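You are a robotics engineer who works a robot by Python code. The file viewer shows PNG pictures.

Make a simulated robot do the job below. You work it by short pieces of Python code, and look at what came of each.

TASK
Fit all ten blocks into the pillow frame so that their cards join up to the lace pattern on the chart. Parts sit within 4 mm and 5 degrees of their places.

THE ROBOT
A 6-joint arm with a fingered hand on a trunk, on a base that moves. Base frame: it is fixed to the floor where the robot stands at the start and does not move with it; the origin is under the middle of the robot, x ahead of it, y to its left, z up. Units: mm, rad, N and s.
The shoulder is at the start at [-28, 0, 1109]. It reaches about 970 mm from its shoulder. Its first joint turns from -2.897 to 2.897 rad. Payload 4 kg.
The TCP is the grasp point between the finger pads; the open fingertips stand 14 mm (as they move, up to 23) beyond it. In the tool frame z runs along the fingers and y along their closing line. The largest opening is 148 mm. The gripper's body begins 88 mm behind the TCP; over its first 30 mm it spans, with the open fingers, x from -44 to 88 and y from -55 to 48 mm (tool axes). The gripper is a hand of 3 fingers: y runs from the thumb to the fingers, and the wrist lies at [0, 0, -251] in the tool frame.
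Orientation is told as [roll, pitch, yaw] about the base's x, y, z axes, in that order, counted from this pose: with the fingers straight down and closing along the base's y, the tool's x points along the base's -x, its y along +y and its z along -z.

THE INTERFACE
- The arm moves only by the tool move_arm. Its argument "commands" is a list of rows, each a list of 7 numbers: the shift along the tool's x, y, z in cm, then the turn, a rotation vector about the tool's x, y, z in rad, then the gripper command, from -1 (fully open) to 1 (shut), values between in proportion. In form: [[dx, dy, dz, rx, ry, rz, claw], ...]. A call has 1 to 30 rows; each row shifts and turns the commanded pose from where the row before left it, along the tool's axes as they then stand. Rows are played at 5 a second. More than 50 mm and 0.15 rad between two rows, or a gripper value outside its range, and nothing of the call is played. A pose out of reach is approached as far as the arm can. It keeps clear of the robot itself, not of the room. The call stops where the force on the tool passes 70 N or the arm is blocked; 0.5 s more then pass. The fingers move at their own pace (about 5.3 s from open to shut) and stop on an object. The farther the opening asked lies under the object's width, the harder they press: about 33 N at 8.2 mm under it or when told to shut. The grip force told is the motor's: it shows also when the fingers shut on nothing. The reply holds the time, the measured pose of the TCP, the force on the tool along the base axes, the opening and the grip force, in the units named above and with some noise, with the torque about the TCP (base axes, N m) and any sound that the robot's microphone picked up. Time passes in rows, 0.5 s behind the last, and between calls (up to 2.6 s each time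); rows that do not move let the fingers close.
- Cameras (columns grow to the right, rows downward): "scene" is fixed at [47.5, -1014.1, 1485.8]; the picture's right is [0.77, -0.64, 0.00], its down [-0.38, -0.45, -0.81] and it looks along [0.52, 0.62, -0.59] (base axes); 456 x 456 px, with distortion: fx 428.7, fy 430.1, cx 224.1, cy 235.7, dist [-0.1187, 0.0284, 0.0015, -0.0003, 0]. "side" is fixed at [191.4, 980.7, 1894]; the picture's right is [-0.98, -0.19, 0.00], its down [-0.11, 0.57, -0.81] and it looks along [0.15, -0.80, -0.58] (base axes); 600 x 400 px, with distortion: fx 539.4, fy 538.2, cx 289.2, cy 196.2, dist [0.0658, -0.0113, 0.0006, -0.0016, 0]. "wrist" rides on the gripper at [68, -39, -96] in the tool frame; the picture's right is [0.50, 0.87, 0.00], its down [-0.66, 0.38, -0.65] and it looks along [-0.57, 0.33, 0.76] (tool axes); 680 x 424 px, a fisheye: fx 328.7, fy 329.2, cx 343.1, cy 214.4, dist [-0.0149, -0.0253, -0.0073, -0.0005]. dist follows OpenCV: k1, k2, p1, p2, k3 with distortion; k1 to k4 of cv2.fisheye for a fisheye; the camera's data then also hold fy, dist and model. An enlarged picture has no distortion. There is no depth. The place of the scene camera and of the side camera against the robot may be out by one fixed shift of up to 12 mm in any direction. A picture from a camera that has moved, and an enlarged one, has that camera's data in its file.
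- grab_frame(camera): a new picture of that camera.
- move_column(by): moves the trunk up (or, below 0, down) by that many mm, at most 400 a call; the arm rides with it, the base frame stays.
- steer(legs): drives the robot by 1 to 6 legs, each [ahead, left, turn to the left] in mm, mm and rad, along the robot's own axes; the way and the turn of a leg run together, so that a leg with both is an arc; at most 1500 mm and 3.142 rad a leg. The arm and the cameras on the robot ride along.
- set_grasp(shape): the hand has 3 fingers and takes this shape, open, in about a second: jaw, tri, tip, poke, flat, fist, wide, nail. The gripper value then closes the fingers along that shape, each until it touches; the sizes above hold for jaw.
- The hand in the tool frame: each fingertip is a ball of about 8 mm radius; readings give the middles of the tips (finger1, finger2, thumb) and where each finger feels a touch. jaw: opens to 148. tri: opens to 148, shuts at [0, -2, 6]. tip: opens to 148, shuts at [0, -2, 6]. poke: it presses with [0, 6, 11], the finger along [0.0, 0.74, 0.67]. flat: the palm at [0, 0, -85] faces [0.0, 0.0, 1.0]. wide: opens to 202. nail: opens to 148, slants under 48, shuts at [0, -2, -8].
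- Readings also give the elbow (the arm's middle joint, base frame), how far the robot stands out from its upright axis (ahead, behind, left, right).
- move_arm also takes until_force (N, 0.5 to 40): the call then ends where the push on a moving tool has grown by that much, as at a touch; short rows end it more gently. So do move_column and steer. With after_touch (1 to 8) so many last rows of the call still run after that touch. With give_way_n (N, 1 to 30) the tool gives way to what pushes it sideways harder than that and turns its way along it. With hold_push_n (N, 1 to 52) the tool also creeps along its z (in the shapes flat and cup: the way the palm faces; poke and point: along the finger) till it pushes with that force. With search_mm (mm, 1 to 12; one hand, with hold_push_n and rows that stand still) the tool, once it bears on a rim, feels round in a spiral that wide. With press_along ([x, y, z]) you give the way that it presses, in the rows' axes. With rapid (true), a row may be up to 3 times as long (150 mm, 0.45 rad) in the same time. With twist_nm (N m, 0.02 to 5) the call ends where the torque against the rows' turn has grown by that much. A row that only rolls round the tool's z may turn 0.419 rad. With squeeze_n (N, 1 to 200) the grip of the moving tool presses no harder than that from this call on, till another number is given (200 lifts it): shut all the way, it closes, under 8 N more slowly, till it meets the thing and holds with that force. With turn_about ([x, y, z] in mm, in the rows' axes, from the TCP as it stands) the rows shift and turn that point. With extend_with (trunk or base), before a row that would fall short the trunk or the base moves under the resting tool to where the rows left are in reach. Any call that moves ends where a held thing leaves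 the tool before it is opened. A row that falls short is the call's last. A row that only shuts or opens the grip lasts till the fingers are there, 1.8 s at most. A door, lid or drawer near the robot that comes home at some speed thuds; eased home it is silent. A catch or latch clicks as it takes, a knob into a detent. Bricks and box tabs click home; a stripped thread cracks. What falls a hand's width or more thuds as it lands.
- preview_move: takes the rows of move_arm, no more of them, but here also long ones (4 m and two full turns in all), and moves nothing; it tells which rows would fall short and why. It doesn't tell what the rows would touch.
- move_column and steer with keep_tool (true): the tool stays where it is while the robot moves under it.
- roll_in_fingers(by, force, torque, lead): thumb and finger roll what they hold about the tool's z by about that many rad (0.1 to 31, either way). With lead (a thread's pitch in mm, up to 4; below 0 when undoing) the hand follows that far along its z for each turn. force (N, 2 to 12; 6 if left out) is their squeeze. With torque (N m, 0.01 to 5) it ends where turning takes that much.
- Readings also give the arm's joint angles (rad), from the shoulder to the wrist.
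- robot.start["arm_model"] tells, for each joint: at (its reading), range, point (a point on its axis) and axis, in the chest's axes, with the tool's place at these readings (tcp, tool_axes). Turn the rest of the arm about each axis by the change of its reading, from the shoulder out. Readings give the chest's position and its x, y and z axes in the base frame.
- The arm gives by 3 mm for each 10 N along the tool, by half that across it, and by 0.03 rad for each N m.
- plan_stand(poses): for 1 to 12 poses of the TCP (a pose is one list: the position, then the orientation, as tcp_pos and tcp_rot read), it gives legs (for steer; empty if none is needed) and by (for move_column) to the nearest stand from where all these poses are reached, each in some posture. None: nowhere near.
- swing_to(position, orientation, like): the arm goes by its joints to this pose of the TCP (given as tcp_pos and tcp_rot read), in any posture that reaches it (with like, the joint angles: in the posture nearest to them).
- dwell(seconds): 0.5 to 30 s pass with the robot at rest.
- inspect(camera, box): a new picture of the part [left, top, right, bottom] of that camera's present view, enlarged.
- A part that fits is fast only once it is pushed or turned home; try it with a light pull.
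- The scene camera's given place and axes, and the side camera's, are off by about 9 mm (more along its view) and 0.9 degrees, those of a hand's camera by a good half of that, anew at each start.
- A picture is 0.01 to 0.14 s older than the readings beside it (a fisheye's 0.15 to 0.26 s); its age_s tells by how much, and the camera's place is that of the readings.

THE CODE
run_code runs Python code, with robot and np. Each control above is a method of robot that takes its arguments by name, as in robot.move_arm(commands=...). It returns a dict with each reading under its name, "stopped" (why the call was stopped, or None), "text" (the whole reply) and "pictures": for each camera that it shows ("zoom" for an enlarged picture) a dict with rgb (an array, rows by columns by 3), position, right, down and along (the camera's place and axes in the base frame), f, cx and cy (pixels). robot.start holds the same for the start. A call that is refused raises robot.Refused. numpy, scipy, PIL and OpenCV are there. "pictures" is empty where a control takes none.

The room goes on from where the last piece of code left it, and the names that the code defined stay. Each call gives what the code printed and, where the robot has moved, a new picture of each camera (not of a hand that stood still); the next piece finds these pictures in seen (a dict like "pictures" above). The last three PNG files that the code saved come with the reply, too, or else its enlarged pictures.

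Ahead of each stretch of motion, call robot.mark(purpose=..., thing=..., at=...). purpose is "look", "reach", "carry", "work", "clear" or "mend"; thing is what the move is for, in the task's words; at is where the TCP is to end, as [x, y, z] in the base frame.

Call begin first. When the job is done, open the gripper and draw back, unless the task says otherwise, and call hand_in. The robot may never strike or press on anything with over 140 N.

Request:
begin()

```text
The code runs in /workdir/runs/start0.
t: 0.0
tcp_pos: [328.8, -103.1, 1113.4]
tcp_rot: [-0.002, 0.002, 0.0]
force: [0.4, -0.1, -0.3]
moment: [-0.01, -0.01, 0.01]
finger_gap: 147.8
grasp_force: 0.1
shape: jaw
fingertips: [[70.1, 41.3, 6.6], [-70.3, 41.2, 6.2], [-0.6, -82.1, 6.0]]
joint angles: [0.314, -0.12, 0.0, 2.005, 0.051, 1.117, -1.904]
elbow: [20.4, 3.5, 1481.5]
trunk travel left (down, up): [-260.0, 56.0]
robot x, y, heading: [0.4, -5.9, 0.001]
stands out: [413.0, 287.0, 357.0, 260.0]
chest position: [-57.6, 0.1, 1113.6]
chest axes: [[0.9893, 0.0, -0.1462], [0.0, 1.0, 0.0], [0.1462, 0.0, 0.9893]]
at 0 s; pictures: scene, wrist, side
```

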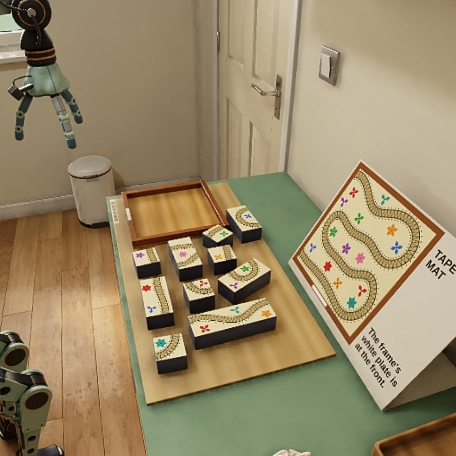

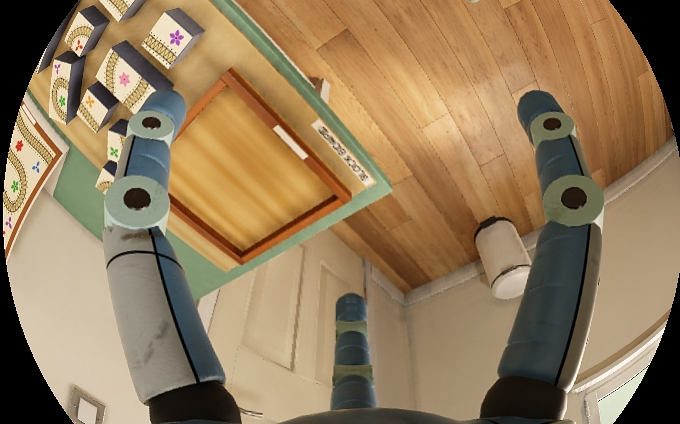

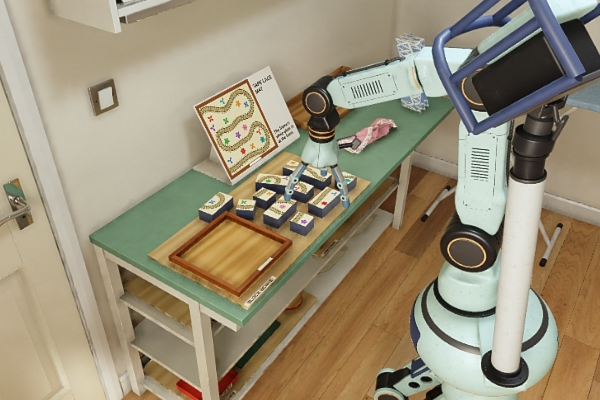

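```python
from PIL import Image
import cv2, json
print(robot.start.keys())
print(robot.start['arm_model'])
for k,v in robot.start['pictures'].items():
    print(k,{a:b for a,b in v.items() if a!='rgb'})
def sv(p,n): Image.fromarray(p['rgb']).save(n)
r=robot.inspect(camera='scene',box=[280,150,456,360]); chart1=r['pictures']['zoom']; sv(chart1,'chart1.png')
print({a:b for a,b in chart1.items() if a!='rgb'}, chart1['rgb'].shape)
r=robot.inspect(camera='scene',box=[110,185,300,385]); blk1=r['pictures']['zoom']; sv(blk1,'blk1.png')
r=robot.inspect(camera='side',box=[150,140,370,315]); blk2=r['pictures']['zoom']; sv(blk2,'blk2.png')
print(r['text'])
```

```text
dict_keys(['stopped', 'text', 't', 'tcp_pos', 'tcp_rot', 'force', 'moment', 'finger_gap', 'grasp_force', 'shape', 'fingertips', 'joint angles', 'elbow', 'trunk travel left (down, up)', 'robot x, y, heading', 'stands out', 'chest position', 'chest axes', 'pictures', 'arm_model'])
{'at': [0.31468, -0.1199, 0.0, 2.00521, 0.05044, 1.11701, -1.9045], 'range': [[-2.86234, 2.86234], [-1.46608, 2.05949], [0.0, 0.0], [0.03491, 2.56563], [-2.86234, 2.86234], [-2.00713, 2.00713], [-3.00197, 3.00197]], 'point': [[30.0, 0.0, -167.5], [30.0, 0.0, 0.0], [17.2, 4.2, 111.5], [23.3, 2.2, 376.3], [134.5, -34.0, 378.2], [347.0, -103.2, 305.5], [357.3, -103.2, 236.2]], 'axis': [[0.0, 0.0, -1.0], [0.3096, 0.9509, 0.0], [0.0, 0.0, 0.0], [0.3096, 0.9509, 0.0], [0.9042, -0.2944, -0.3094], [0.324, 0.9448, 0.048], [0.1463, 0.0, -0.9892]], 'slides': [False, False, False, False, False, False, False], 'tcp': [383.7, -103.2, 57.5], 'tool_axes': [[-0.9892, 0.0, -0.1463], [0.0, 1.0, 0.0], [0.1463, 0.0, -0.9892]]}
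scene {'position': array([   47.5, -1014.1,  1485.8]), 'right': array([ 0.7683, -0.6401,  0.    ]), 'down': array([-0.3781, -0.4538, -0.8069]), 'along': array([ 0.5165,  0.6199, -0.5907]), 'f': 428.7, 'cx': 224.1, 'cy': 235.7, 'fy': 430.1, 'dist': array([-0.1187,  0.0284,  0.0015, -0.0003,  0.    ]), 'model': 'radial', 'age_s': 0.072}
wrist {'position': array([ 261.5, -142.1, 1210.6]), 'right': array([-5.002e-01,  8.659e-01, -8.000e-04]), 'down': array([0.6549, 0.3788, 0.6539]), 'along': array([ 0.5666,  0.3266, -0.7565]), 'f': 328.7, 'cx': 343.1, 'cy': 214.4, 'fy': 329.2, 'dist': array([-0.0149, -0.0253, -0.0073, -0.0005]), 'model': 'fisheye', 'age_s': 0.181}
side {'position': array([ 191.4,  980.7, 1894. ]), 'right': array([-0.9826, -0.186 ,  0.    ]), 'down': array([-0.1087,  0.5746, -0.8112]), 'along': array([ 0.1509, -0.797 , -0.5848]), 'f': 539.4, 'cx': 289.2, 'cy': 196.2, 'fy': 538.2, 'dist': array([ 0.0658, -0.0113,  0.0006, -0.0016,  0.    ]), 'model': 'radial', 'age_s': 0.06}
{'position': array([   47.5, -1014.1,  1485.8]), 'right': array([ 0.7683, -0.6401,  0.    ]), 'down': array([-0.3781, -0.4538, -0.8069]), 'along': array([ 0.5165,  0.6199, -0.5907]), 'f': 894.6, 'cx': -75.7, 'cy': 186.2, 'age_s': 0.072} (456, 456, 3)
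2.26 times; it has an f, cx and cy of its own
at 0 s; pictures: chart1.png, blk1.png, blk2.png
```

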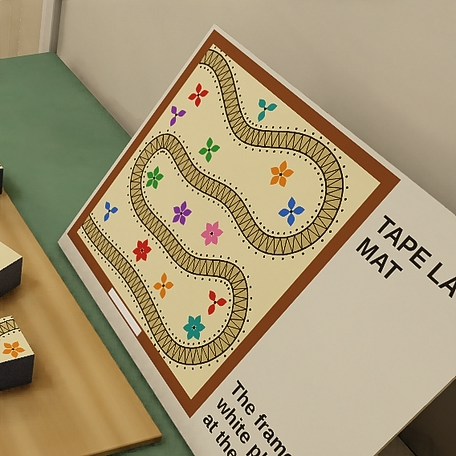

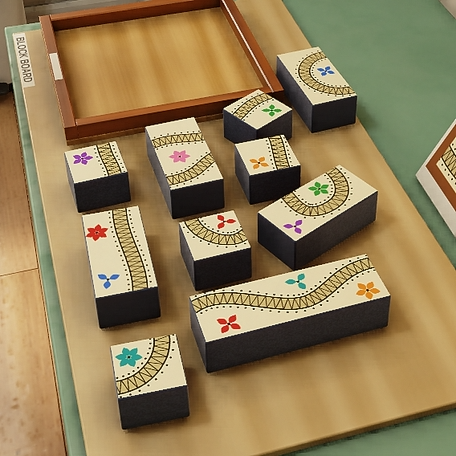

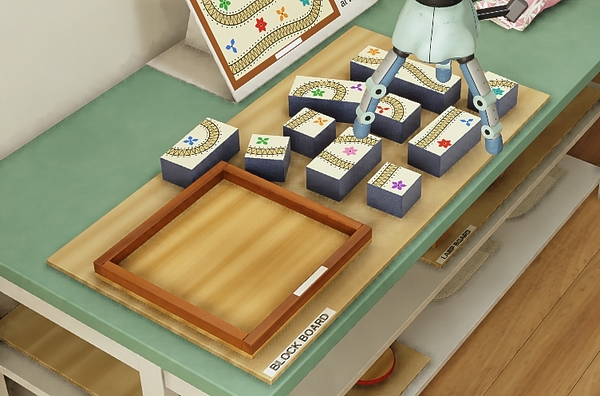

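```python
def insp(cam,box,name=None,scale=2):
    r=robot.inspect(camera=cam,box=box); p=r['pictures']['zoom']
    if name:
        im=Image.fromarray(p['rgb']); im=im.resize((im.width*scale,im.height*scale),Image.LANCZOS); im.save(name)
    return p
chart2=insp('side',[170,60,350,190],'chart2.png')
fr_sc=insp('scene',[110,155,240,285],'fr_sc.png')
fr_sd=insp('side',[155,200,305,305],'fr_sd.png')
```

```text
at 0 s; pictures: chart2.png, fr_sc.png, fr_sd.png
```

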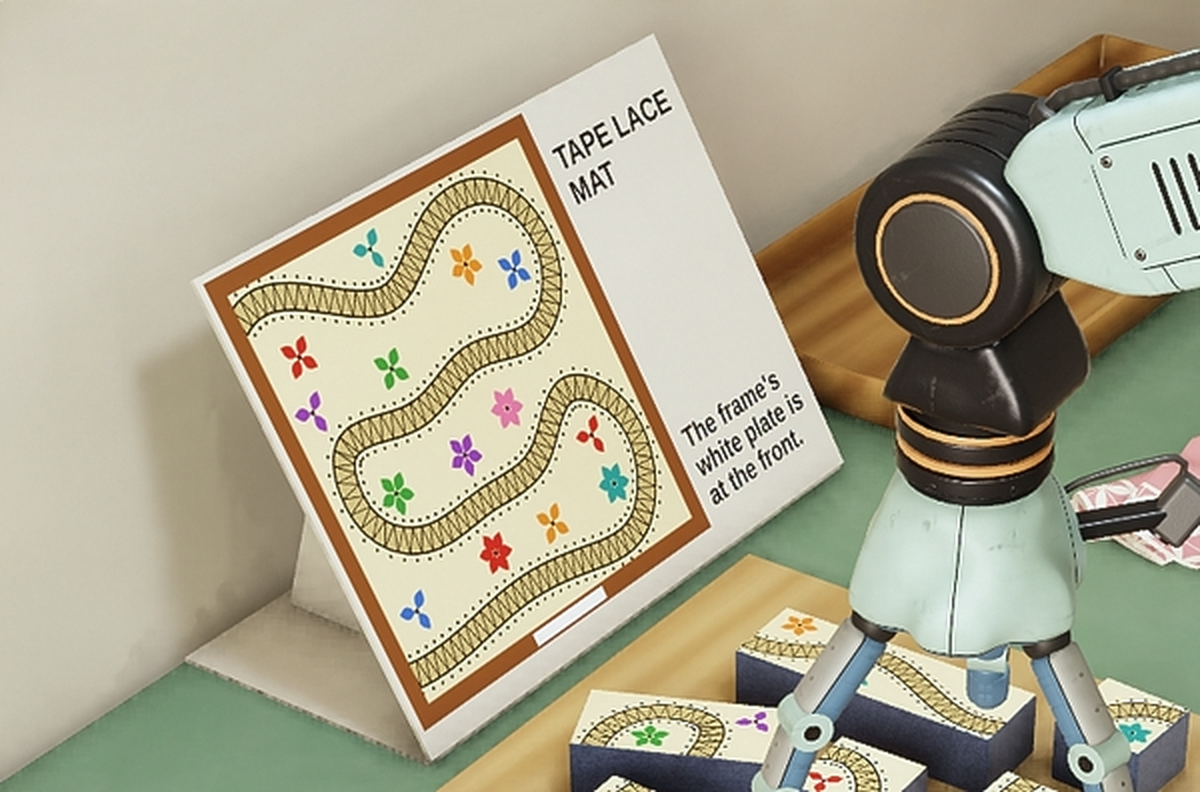

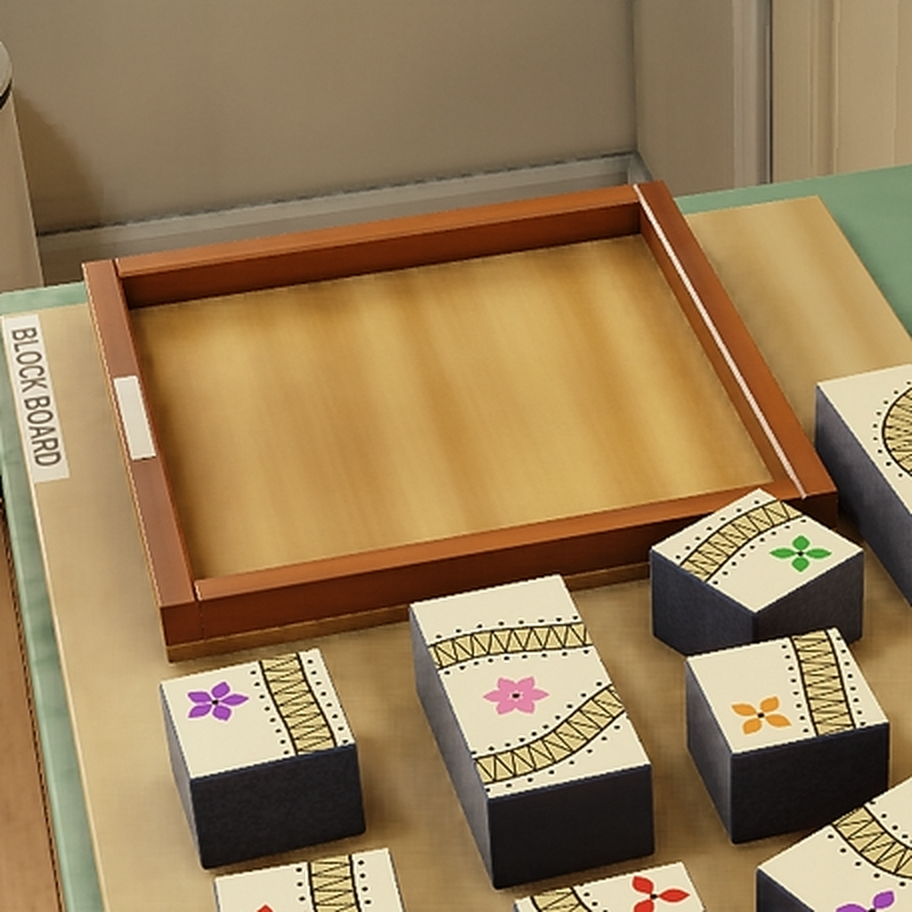

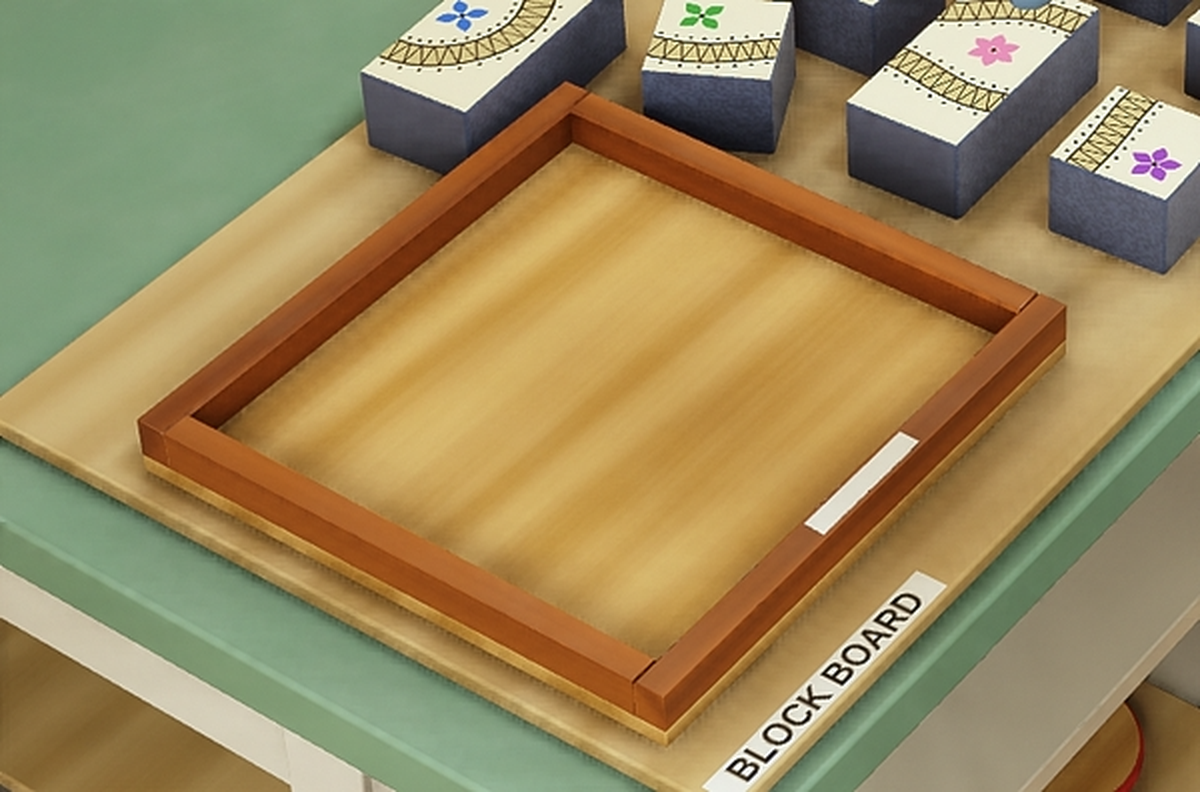

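```python
def ray(p,u,v):
    u=float(u);v=float(v)
    fy=p.get('fy',p['f'])
    m=p.get('model',None)
    K=np.array([[p['f'],0,p['cx']],[0,fy,p['cy']],[0,0,1.]])
    pt=np.array([[[u,v]]])
    if m=='radial': x,y=cv2.undistortPoints(pt,K,np.array(p['dist']))[0,0]
    elif m=='fisheye': x,y=cv2.fisheye.undistortPoints(pt,K,np.array(p['dist']))[0,0]
    else: x,y=(u-p['cx'])/p['f'],(v-p['cy'])/fy
    d=x*np.array(p['right'])+y*np.array(p['down'])+np.array(p['along'])
    return np.array(p['position'],float),d/np.linalg.norm(d)
def proj(p,P):
    P=np.atleast_2d(np.array(P,float))-np.array(p['position'])
    c=np.stack([P@np.array(p['right']),P@np.array(p['down']),P@np.array(p['along'])],1)
    fy=p.get('fy',p['f']); m=p.get('model',None)
    if m=='fisheye':
        rr=np.hypot(c[:,0],c[:,1]); th=np.arctan2(rr,c[:,2]); k=p['dist']
        td=th*(1+k[0]*th**2+k[1]*th**4+k[2]*th**6+k[3]*th**8)
        x=c[:,0]/np.maximum(rr,1e-9)*td; y=c[:,1]/np.maximum(rr,1e-9)*td
    else:
        x=c[:,0]/c[:,2]; y=c[:,1]/c[:,2]
        if m=='radial':
            k1,k2,p1,p2,k3=p['dist']; r2=x*x+y*y; g=1+k1*r2+k2*r2**2+k3*r2**3
            x,y=x*g+2*p1*x*y+p2*(r2+2*x*x), y*g+p1*(r2+2*y*y)+2*p2*x*y
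    return np.stack([p['f']*x+p['cx'],fy*y+p['cy']],1)
def tri(rays):
    A=np.zeros((3,3));b=np.zeros(3)
    for o,d in rays:
        M=np.eye(3)-np.outer(d,d);A+=M;b+=M@o
    P=np.linalg.solve(A,b)
    return P,[np.linalg.norm(np.cross(P-o,d)) for o,d in rays]
def onz(p,u,v,z):
    o,d=ray(p,u,v); return o+d*(z-o[2])/d[2]
h=lambda q,s=2:((q[0]+0.5)/s-0.5,(q[1]+0.5)/s-0.5)
sc=[(83,263),(663,181),(837,492),(161,605),(161,683),(319,649),(410,605),(560,575),(167,661)]
sd=[(667,697),(138,420),(567,82),(1066,306),(1167,205),(1050,157),(958,147),(848,100),(1064,356)]
Ps=[]
for a,b in zip(sc,sd):
    P,e=tri([ray(fr_sc,*h(a)),ray(fr_sd,*h(b))]);Ps.append(P);print(P.round(1),np.round(e,1))
for i in range(4): 
    d=Ps[(i+1)%4]-Ps[i];print(np.linalg.norm(d),np.degrees(np.arctan2(d[1],d[0])))
print(np.linalg.norm(Ps[4]-Ps[5]),np.linalg.norm(Ps[6]-Ps[7]))
src=np.float32([h(q) for q in [(227,296),(517,138),(692,517),(430,703)]])
H=cv2.getPerspectiveTransform(src,np.float32([(50,50),(850,50),(850,850),(50,850)]))
chart=cv2.warpPerspective(chart2['rgb'],H,(900,900),flags=cv2.INTER_CUBIC)
c=chart.copy()
for i in range(5):
    cv2.line(c,(50+200*i,50),(50+200*i,850),(0,0,255),1);cv2.line(c,(50,50+200*i),(850,50+200*i),(0,0,255),1)
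Image.fromarray(c).save('chart_rect.png')
```

```text
[509.4  12.4 850.9] [0.3 0.3]
[742.1 -87.5 851.8] [2.2 2.2]
[ 642.2 -321.7  853.1] [0.7 0.7]
[ 411.2 -220.9  851.8] [1.2 1.2]
[ 380.9 -275.4  864.6] [2. 2.]
[ 431.6 -295.   866. ] [1.3 1.3]
[ 469.4 -294.2  866.2] [1. 1.]
[ 519.5 -314.5  867.4] [0.4 0.4]
[ 411.2 -219.8  826.4] [0.6 0.6]
253.1888913221585 -23.24255418630969
254.56090175962856 -113.09913928058806
252.03749220264456 156.4345389939103
253.14467189147163 67.16349581671797
54.43226190286518 54.0828286225607
at 0 s; pictures: chart_rect.png
```

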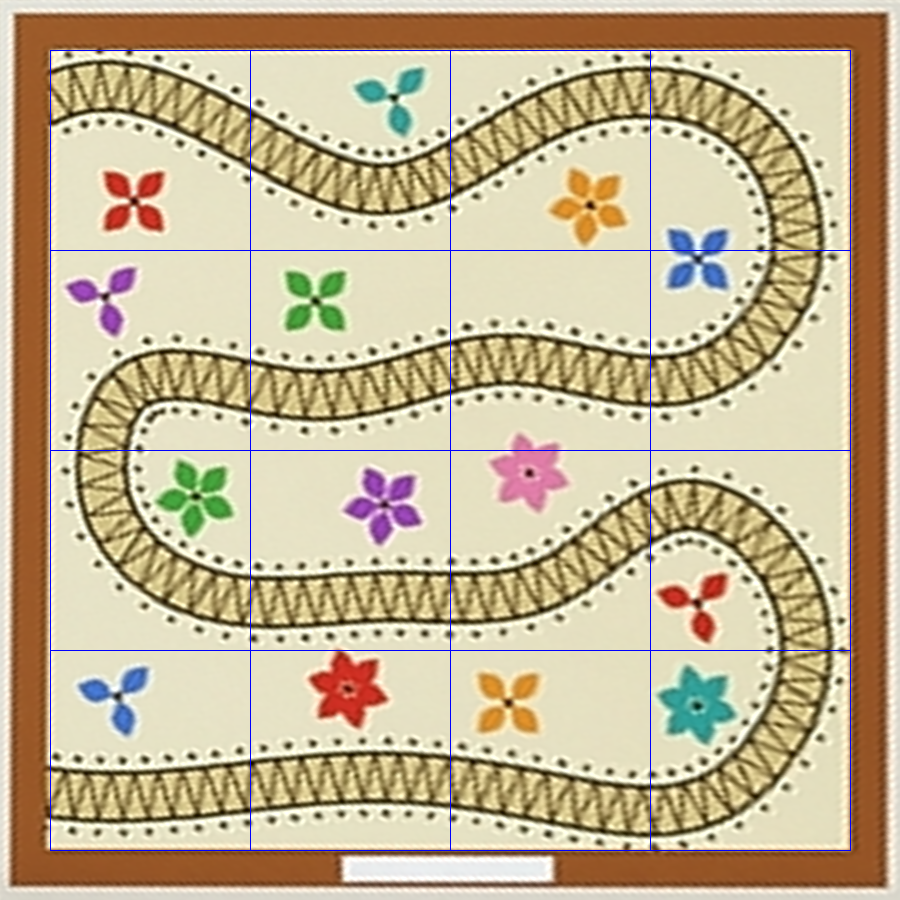

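```python
ang=np.radians(-23.2)
FC=np.mean(Ps[:4],0); print(FC)
# table frame: a = to the right (seen from the front), b = to the back
eb=np.array([np.cos(ang),np.sin(ang),0]); ea=np.array([eb[1],-eb[0],0])
def W(a,b,z): return np.array([FC[0],FC[1],0])+a*ea+b*eb+np.array([0,0,z])
def AB(P): d=np.array(P)[:2]-FC[:2]; return np.array([d@ea[:2],d@eb[:2]])
def topview(p,z,a0,a1,b0,b1,s=2):
    A,B=np.meshgrid(np.arange(a0,a1,1/s),np.arange(b1,b0,-1/s))
    P=np.array([FC[0],FC[1],z])+A.reshape(-1,1)*ea+B.reshape(-1,1)*eb
    uv=proj(p,P).reshape(A.shape+(2,)).astype(np.float32)
    return cv2.remap(p['rgb'],uv[...,0],uv[...,1],cv2.INTER_CUBIC)
def grid(im,a0,a1,b0,b1,s=2,st=50):
    im=im.copy()
    for a in range(int(np.ceil(a0/st))*st,int(a1),st):
        x=int((a-a0)*s);cv2.line(im,(x,0),(x,8),(0,0,255),1);cv2.putText(im,str(a),(x+2,18),0,0.4,(0,0,255))
    for b in range(int(np.ceil(b0/st))*st,int(b1),st):
        y=int((b1-b)*s);cv2.line(im,(0,y),(8,y),(0,0,255),1);cv2.putText(im,str(b),(10,y+4),0,0.4,(0,0,255))
    return im
Image.fromarray(grid(topview(blk1,866,120,600,-180,220),120,600,-180,220)).save('t1.png')
Image.fromarray(grid(topview(blk2,866,120,600,-180,220),120,600,-180,220)).save('t2.png')
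hand=insp('scene',[0,20,140,160],'hand.png')
```

```text
[ 576.23662042 -154.45546691  851.91753056]
at 0 s; pictures: t1.png, t2.png, hand.png
```

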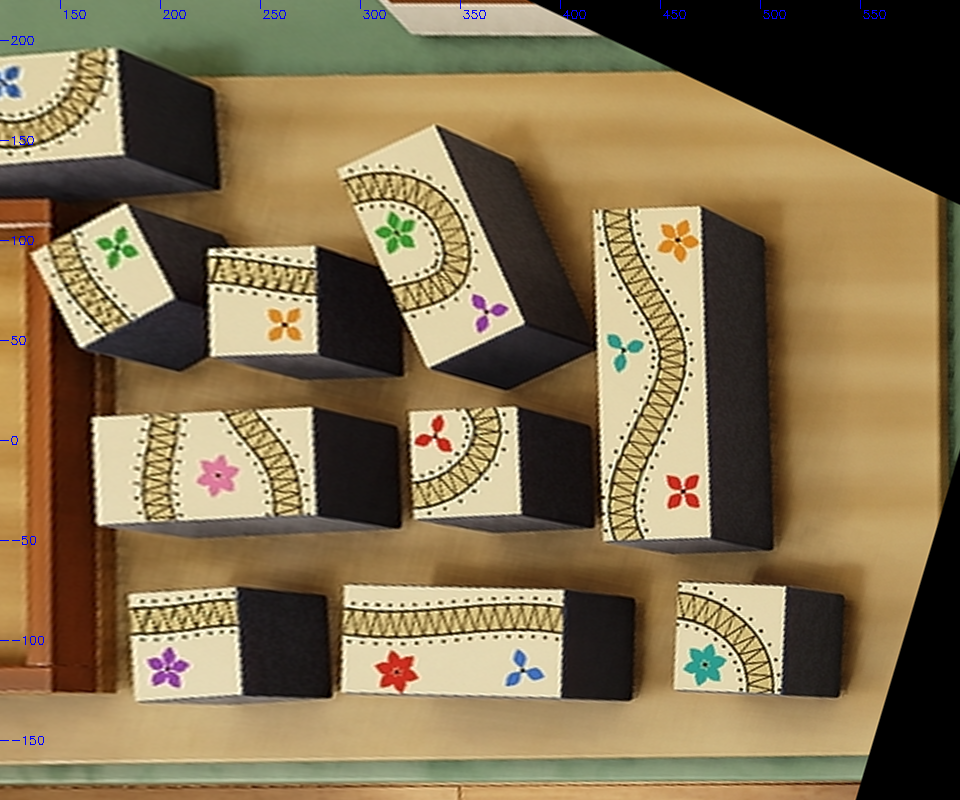

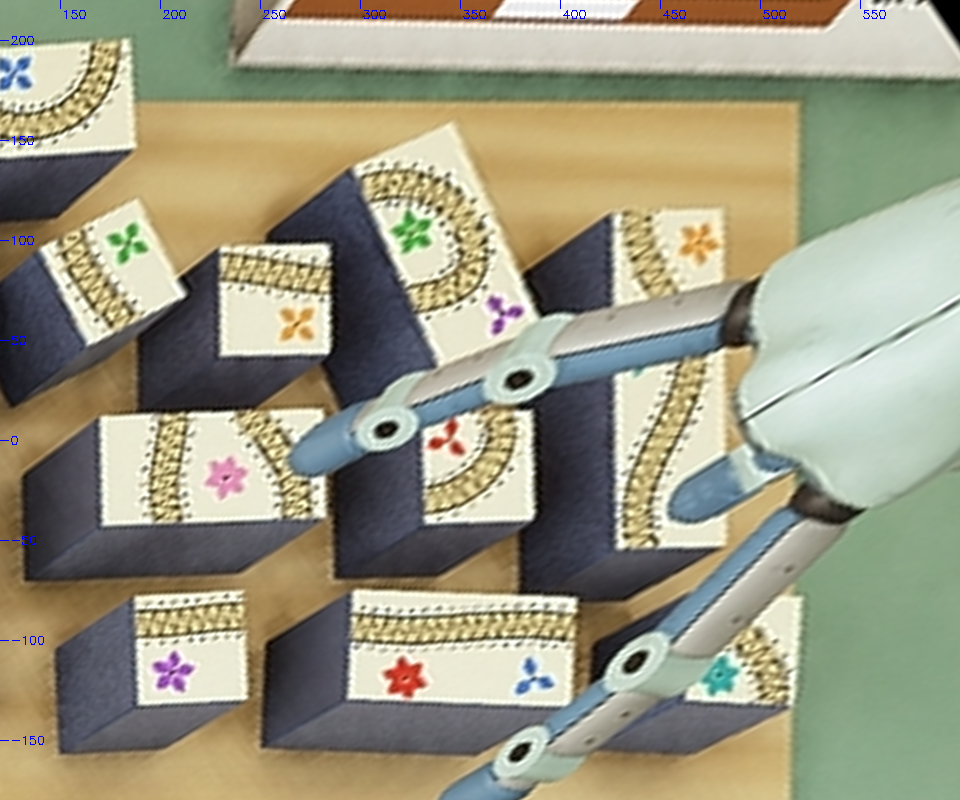

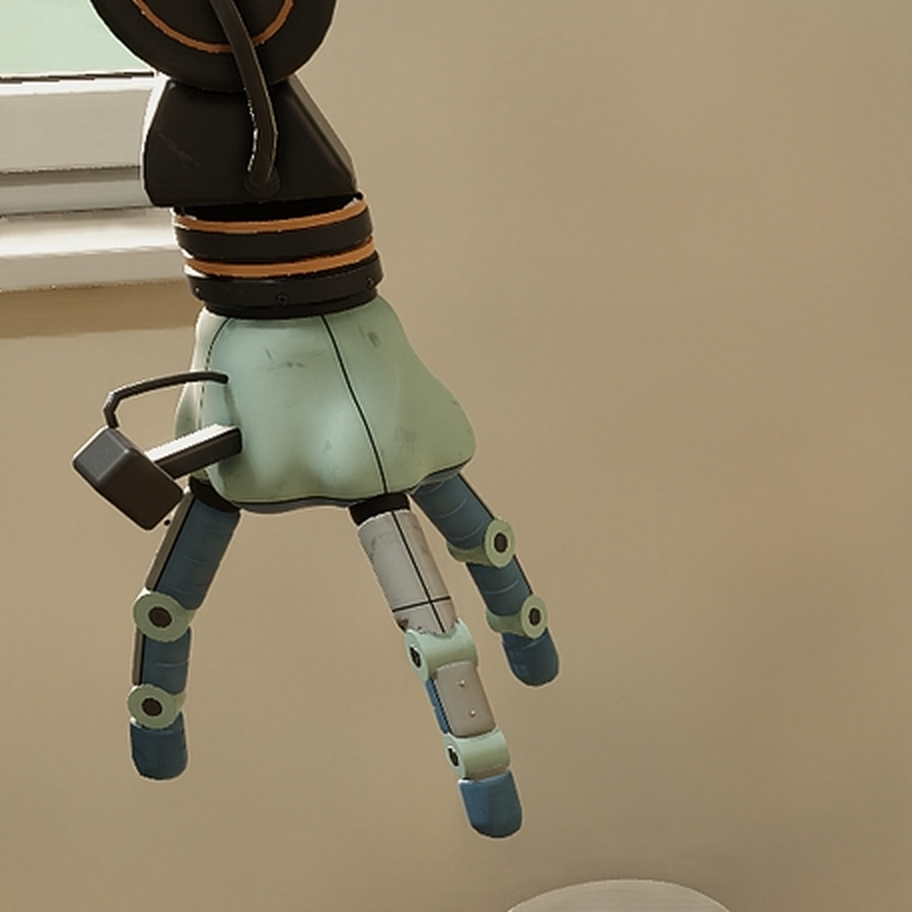

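```python
from scipy.spatial.transform import Rotation as Rot
from scipy.optimize import least_squares
from scipy.ndimage import map_coordinates, gaussian_filter1d
R0=np.diag([-1.,1,-1])
def toolR(rpy): return Rot.from_euler('xyz',rpy).as_matrix()@R0
last=robot.start
def shot(cam,box=None):
    r=robot.inspect(camera=cam,box=[int(round(x)) for x in box]) if box is not None else robot.grab_frame(camera=cam)
    p=dict(list(r['pictures'].values())[0]); p['cam']=cam
    return p
tiles=[]
for box in [[115,170,195,250],[185,170,270,255],[125,230,205,310],[195,230,280,315],[135,295,220,380],[200,280,285,365]]:
    tiles.append(shot('scene',box))
for box in [[160,225,270,298],[200,200,310,273],[190,170,300,243],[250,150,360,223],[250,180,360,253]]:
    tiles.append(shot('side',box))
for box in [[150,50,390,280],[30,0,230,140]]:
    tiles.append(shot('wrist',box))
for p in tiles[-2:]: print({a:b for a,b in p.items() if a!='rgb'},p['rgb'].shape)
sv(tiles[-1],'w1.png');sv(tiles[-2],'w2.png');sv(tiles[2],'w3.png')
```

```text
{'position': array([ 261.5, -142.1, 1210.6]), 'right': array([-5.002e-01,  8.659e-01, -8.000e-04]), 'down': array([0.6549, 0.3788, 0.6539]), 'along': array([ 0.5666,  0.3266, -0.7565]), 'f': 736.7, 'cx': 563.3, 'cy': 493.6, 'age_s': 0.181, 'cam': 'wrist'} (680, 680, 3)
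{'position': array([ 261.5, -142.1, 1210.6]), 'right': array([-5.002e-01,  8.659e-01, -8.000e-04]), 'down': array([0.6549, 0.3788, 0.6539]), 'along': array([ 0.5666,  0.3266, -0.7565]), 'f': 357.1, 'cx': 765.7, 'cy': 765.7, 'age_s': 0.181, 'cam': 'wrist'} (680, 680, 3)
at 0 s; pictures: w1.png, w2.png, w3.png
```

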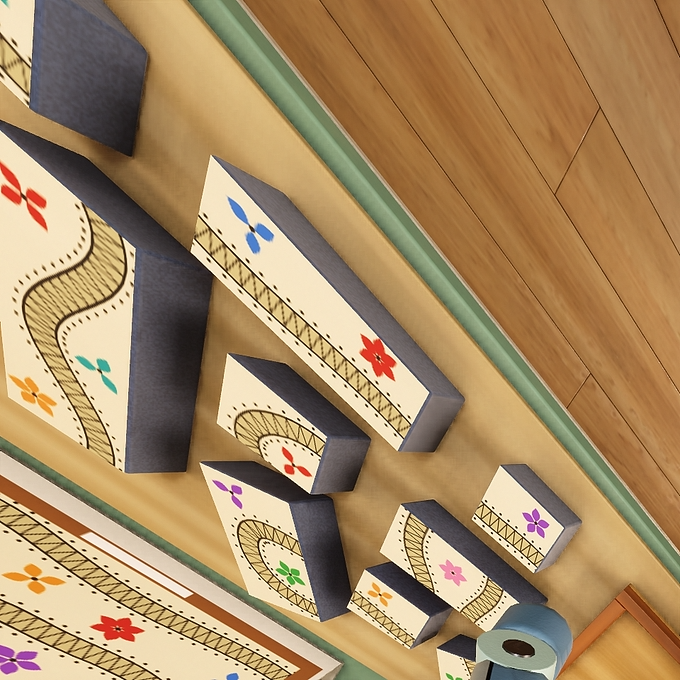

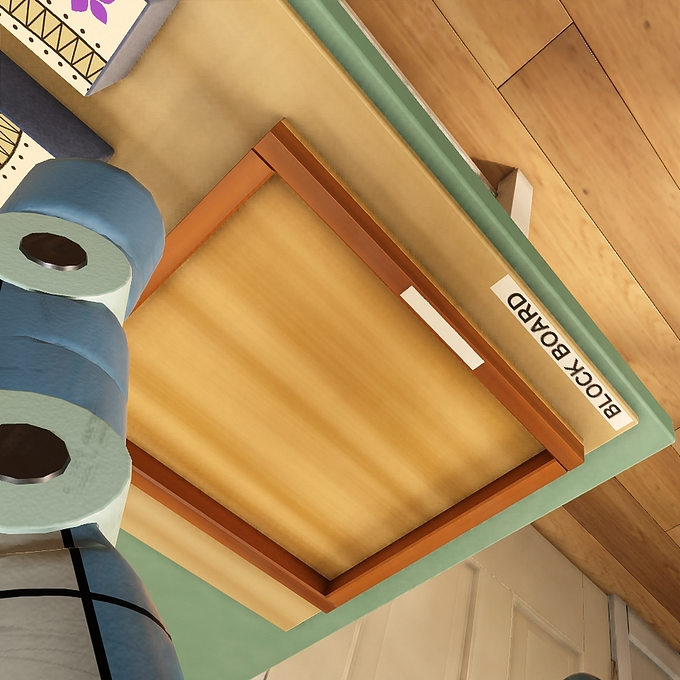

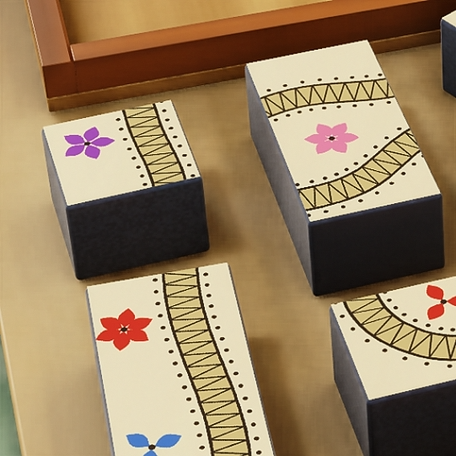

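```python
# name: (nu,nv,col0,row0)
BL={'L':(3,1,0,0),'B':(1,2,3,0),'G':(1,2,0,1),'g':(1,1,1,1),'P':(1,2,2,1),'p':(1,1,1,2),'r':(1,1,3,2),'R':(2,1,0,3),'o':(1,1,2,3),'t':(1,1,3,3)}
init={'L':(449,33,91.5),'B':(128,167,-86),'G':(338,97,-156),'g':(174,83,-64),'P':(225,-13,92.5),'p':(214,-103,184),'r':(356,-12,-87.5),'R':(349,-102,178.5),'o':(255,70,181),'t':(490,-102,87.5)}
A0=ang-np.pi/2   # heading of table a-axis
M={}
for k,(a,b,ph) in init.items():
    P=W(a,b,0); M['b_'+k]=np.array([P[0],P[1],A0+np.radians(ph)])
M['frame']=np.array([FC[0],FC[1],A0]); M['fdim']=np.array([126.5,112.5,852.,832.]); M['bdim']=np.array([56.,2.,866.,40.])
for c in ['scene','side','wrist']: M['c_'+c]=np.zeros(6)
def corr(p,M):
    c=M['c_'+p['cam']]; Rc=np.stack([p['right'],p['down'],p['along']],1)
    U,_,Vt=np.linalg.svd(Rc); Rc=U@Vt
    q=dict(p); pos=np.array(p['position'])+Rc@c[:3]; Rn=Rc@Rot.from_rotvec(c[3:]).as_matrix()
    if p.get('sid') is not None and 's_%s'%p['sid'] in M:
        s=M['s_%s'%p['sid']]; pos=pos+s[:3]; Rn=Rot.from_rotvec(s[3:]).as_matrix()@Rn
    q['position']=pos; q['right'],q['down'],q['along']=Rn.T
    return q
SG=np.array([[-1,-1],[1,-1],[1,1],[-1,1.]])
def R2(t): return np.array([[np.cos(t),-np.sin(t)],[np.sin(t),np.cos(t)]])
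def rect(pose,hu,hv,z):
    xy=(SG*[hu,hv])@R2(pose[2]).T+pose[:2]; return np.c_[xy,np.full(4,z)]
def half(k,M,grow=0):
    pit,gap=M['bdim'][:2]; return (BL[k][0]*pit-gap)/2+grow,(BL[k][1]*pit-gap)/2+grow
def geo(key,M):
    if key=='fo': return rect(M['frame'],M['fdim'][0],M['fdim'][0],M['fdim'][2])
    if key=='fi': return rect(M['frame'],M['fdim'][1],M['fdim'][1],M['fdim'][2])
    if key=='ff': return rect(M['frame'],M['fdim'][1],M['fdim'][1],M['fdim'][3])
    if key[0]=='b': return rect(M[key],*half(key[2],M),M['bdim'][2])
for p,c in [(blk1,'scene'),(fr_sc,'scene'),(blk2,'side'),(fr_sd,'side')]: p['cam']=c
t1=[(117,47),(126,157),(129,204),(177,299),(79,347),(30,252),(207,249),(316,246),(318,353),(210,357),(337,170),(436,125),(524,323),(428,369),(593,210),(700,206),(711,537),(603,541),(91,418),(312,407),(317,515),(98,526),(409,411),(517,406),(521,514),(413,519),(128,594),(236,586),(243,694),(135,701),(344,584),(564,590),(562,698),(341,692),(679,582),(786,587),(782,695),(674,690)]
t2=[(130,39),(135,148),(137,198),(186,294),(88,344),(40,248),(220,245),(331,243),(331,353),(220,355),(353,168),(453,122),(613,211),(724,209),(726,546),(616,548),(100,416),(324,408),(327,519),(103,525),(424,524),(535,520),(134,596),(243,591),(247,699),(138,705),(352,591),(578,597),(573,707),(348,699),(803,596),(795,705)]
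w1=[(211,154),(430,395),(398,451),(191,251),(228,353),(328,436),(313,494),(217,423),(201,461),(295,501),(320,622),(227,587),(501,464),(562,524),(534,572),(472,519),(401,503),(380,558),(366,563),(426,611),(411,649),(347,607),(135,247),(125,472)]
obs=[]
def assoc(p,uv,keys,z):
    P=onz(p,*uv,z); best=min(((np.linalg.norm(geo(k,M)[i]-P),k,i) for k in keys for i in range(4)))
    if best[0]>15: print('far',p['cam'],uv,best)
    obs.append((p,best[1],best[2],np.array(uv,float)))
bk=['b_'+k for k in BL]
for p,t in [(blk1,t1),(blk2,t2)]:
    for x,y in t: assoc(p,proj(p,W(120+x/2,220-y/2,866))[0],bk,866)
for uv in w1: assoc(tiles[-1],uv,bk,866)
for q in sc[:4]: assoc(fr_sc,h(q),['fo'],852)
for q in sd[:4]: assoc(fr_sd,h(q),['fo'],852)
for q in [(657,658),(190,415),(573,114),(1020,314)]: assoc(fr_sd,h(q),['fi'],852)
for q in [(283,119),(583,461),(327,613)]: assoc(tiles[-2],q,['fo'],852)
for q in [(275,173),(556,458),(326,598)]: assoc(tiles[-2],q,['fi'],852)
def solve(M,keys,fun,**kw):
    sizes=[len(M[k]) for k in keys]; x0=np.concatenate([M[k] for k in keys])
    def un(x):
        m=dict(M);i=0
        for k,n in zip(keys,sizes): m[k]=x[i:i+n].copy();i+=n
        return m
    s=least_squares(lambda d:fun(un(x0+d)),np.zeros_like(x0),x_scale='jac',**kw)
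    return un(x0+s.x),s
def priors(m):
    return np.concatenate([m['c_scene']/np.r_[[9]*3,[0.01]*3],m['c_side']/np.r_[[9]*3,[0.01]*3],m['c_wrist']/np.r_[[3]*3,[0.005]*3]])
def f0(m):
    cs={};out=[]
    for p,k,i,uv in obs:
        if id(p) not in cs: cs[id(p)]=corr(p,m)
        out.append((proj(cs[id(p)],geo(k,m)[i])[0]-uv)/(0.7 if p['cam']!='wrist' else 1.5))
    return np.concatenate(out+[priors(m)])
M,s=solve(M,list(M.keys()),f0,loss='soft_l1')
np.set_printoptions(suppress=True,precision=3,linewidth=160)
print(np.sqrt(np.mean(s.fun**2)))
for k,v in M.items(): print(k,v)
```

```text
far wrist (211, 154) (np.float64(25.71170745361571), 'b_R', 3)
far wrist (430, 395) (np.float64(20.514970092978864), 'b_R', 2)
far wrist (398, 451) (np.float64(21.726079645580686), 'b_R', 1)
far wrist (191, 251) (np.float64(26.86941788544395), 'b_R', 0)
far wrist (228, 353) (np.float64(27.85039225463522), 'b_r', 2)
far wrist (328, 436) (np.float64(25.17699083121854), 'b_r', 1)
far wrist (313, 494) (np.float64(28.254997232667872), 'b_r', 0)
far wrist (217, 423) (np.float64(29.037268016003424), 'b_r', 3)
far wrist (201, 461) (np.float64(24.125472846114754), 'b_G', 2)
far wrist (295, 501) (np.float64(16.506786417233787), 'b_r', 0)
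far wrist (320, 622) (np.float64(20.501625753918617), 'b_o', 0)
far wrist (227, 587) (np.float64(18.179817792226356), 'b_G', 0)
far wrist (501, 464) (np.float64(17.772543945480194), 'b_p', 3)
far wrist (534, 572) (np.float64(15.609416499028608), 'b_p', 1)
far wrist (472, 519) (np.float64(18.307018192144373), 'b_p', 0)
far wrist (401, 503) (np.float64(23.155729436572376), 'b_P', 0)
far wrist (380, 558) (np.float64(23.56198475395941), 'b_P', 1)
far wrist (366, 563) (np.float64(16.742755436418975), 'b_P', 1)
far wrist (426, 611) (np.float64(23.262750537322592), 'b_o', 2)
far wrist (347, 607) (np.float64(28.816204535421157), 'b_o', 0)
far wrist (135, 247) (np.float64(15.7682477389907), 'b_R', 0)
far wrist (125, 472) (np.float64(34.66489984909395), 'b_L', 2)
far wrist (283, 119) (np.float64(16.988195899018596), 'fo', 1)
far wrist (327, 613) (np.float64(22.397399863799134), 'fo', 3)
far wrist (326, 598) (np.float64(20.671391323749567), 'fi', 3)
5.171796083240474
b_L [ 436.59  -576.68    -0.373]
b_B [ 690.199 -330.133   -3.484]
b_G [ 539.649 -500.079   -4.684]
b_g [ 593.324 -340.165   -3.07 ]
b_P [ 483.43  -349.077   -0.357]
b_p [ 403.993 -305.029    1.232]
b_r [ 432.66  -471.436   -3.502]
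b_R [ 351.569 -430.25     1.136]
b_o [ 548.887 -409.681    1.197]
b_t [ 296.889 -560.317   -0.45 ]
frame [ 584.728 -146.531   -1.97 ]
fdim [127.889 114.042 828.108  79.801]
bdim [   56.958     2.125   843.454 -2167.542]
c_scene [ 0.004 13.295  1.695  0.     0.004 -0.002]
c_side [ 0.253 11.372  1.088 -0.006 -0.006 -0.009]
c_wrist [-0.234  1.234 -1.031  0.002  0.     0.002]
at 0 s; pictures: none, as the robot has not moved
```

```python
M['fdim'][3]=M['fdim'][2]-20; M['bdim'][3]=40
old=obs; obs=[]
for p,k,i,uv in old:
    keys=bk if k[0]=='b' else [k]; z=geo(k,M)[0,2]
    P=onz(corr(p,M),*uv,z); best=min(((np.linalg.norm(geo(k,M)[i]-P),k,i) for k in keys for i in range(4)))
    if best[0]>3: print(p['cam'],uv,best)
    obs.append((p,best[1],best[2],uv))
def f1(m): return np.r_[f0(m),m['fdim'][3]-m['fdim'][2]+20,m['bdim'][3]-40]
M,s=solve(M,list(M.keys()),f1,loss='soft_l1')
print(np.sqrt(np.mean(s.fun**2)))
for k,v in M.items(): print(k,v)
# check against fingertips
r=robot.start; Rt=toolR(r['tcp_rot']); tips=np.array(r['tcp_pos'])+np.array(r['fingertips'])@Rt.T
print(tips)
hs=[shot('scene',[5,70,95,160]),shot('side',[270,145,370,215]),dict(robot.start['pictures']['wrist'],cam='wrist')]
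for j,p in enumerate(hs):
    im=cv2.resize(p['rgb'],None,fx=2,fy=2,interpolation=cv2.INTER_CUBIC)
    for q,col in [(p,(255,0,0)),(corr(p,M),(0,255,0))]:
        for P in tips:
            u,v=(proj(q,P)[0]+0.5)*2-0.5; rad=2*8*q['f']/np.linalg.norm(P-q['position'])
            cv2.circle(im,(int(u),int(v)),int(rad),col,1)
    Image.fromarray(im).save(f'h{j}.png')
```

```text
wrist [201. 461.] (np.float64(4.094680689057568), 'b_G', 3)
wrist [295. 501.] (np.float64(7.537699033436539), 'b_G', 2)
wrist [227. 587.] (np.float64(13.63344307254131), 'b_G', 0)
wrist [380. 558.] (np.float64(5.8549839938668615), 'b_P', 1)
wrist [366. 563.] (np.float64(7.244269347261106), 'b_o', 3)
wrist [426. 611.] (np.float64(4.995208803294784), 'b_o', 2)
wrist [411. 649.] (np.float64(3.0438162312431287), 'b_o', 1)
wrist [283. 119.] (np.float64(8.115496480989048), 'fo', 1)
1.3858127645605611
b_L [ 437.415 -577.474   -0.371]
b_B [ 691.045 -330.398   -3.481]
b_G [ 541.255 -499.408   -4.696]
b_g [ 594.294 -340.421   -3.072]
b_P [ 484.314 -349.75    -0.358]
b_p [ 405.002 -305.805    1.232]
b_r [ 433.542 -472.22    -3.5  ]
b_R [ 352.626 -431.015    1.138]
b_o [ 549.773 -409.986    1.197]
b_t [ 297.928 -561.091   -0.449]
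frame [ 585.753 -146.994   -1.969]
fdim [127.881 114.052 828.755 808.755]
bdim [ 56.817   2.04  843.839  40.   ]
c_scene [ 0.703 14.736  2.674  0.002  0.004 -0.003]
c_side [-0.855  8.639  0.828 -0.007 -0.006 -0.009]
c_wrist [-0.114  1.045 -1.173  0.    -0.002  0.   ]
[[ 258.687  -61.813 1106.858]
 [ 399.087  -61.912 1106.977]
 [ 329.388 -185.212 1107.563]]
at 0 s; pictures: h0.png, h1.png, h2.png
```

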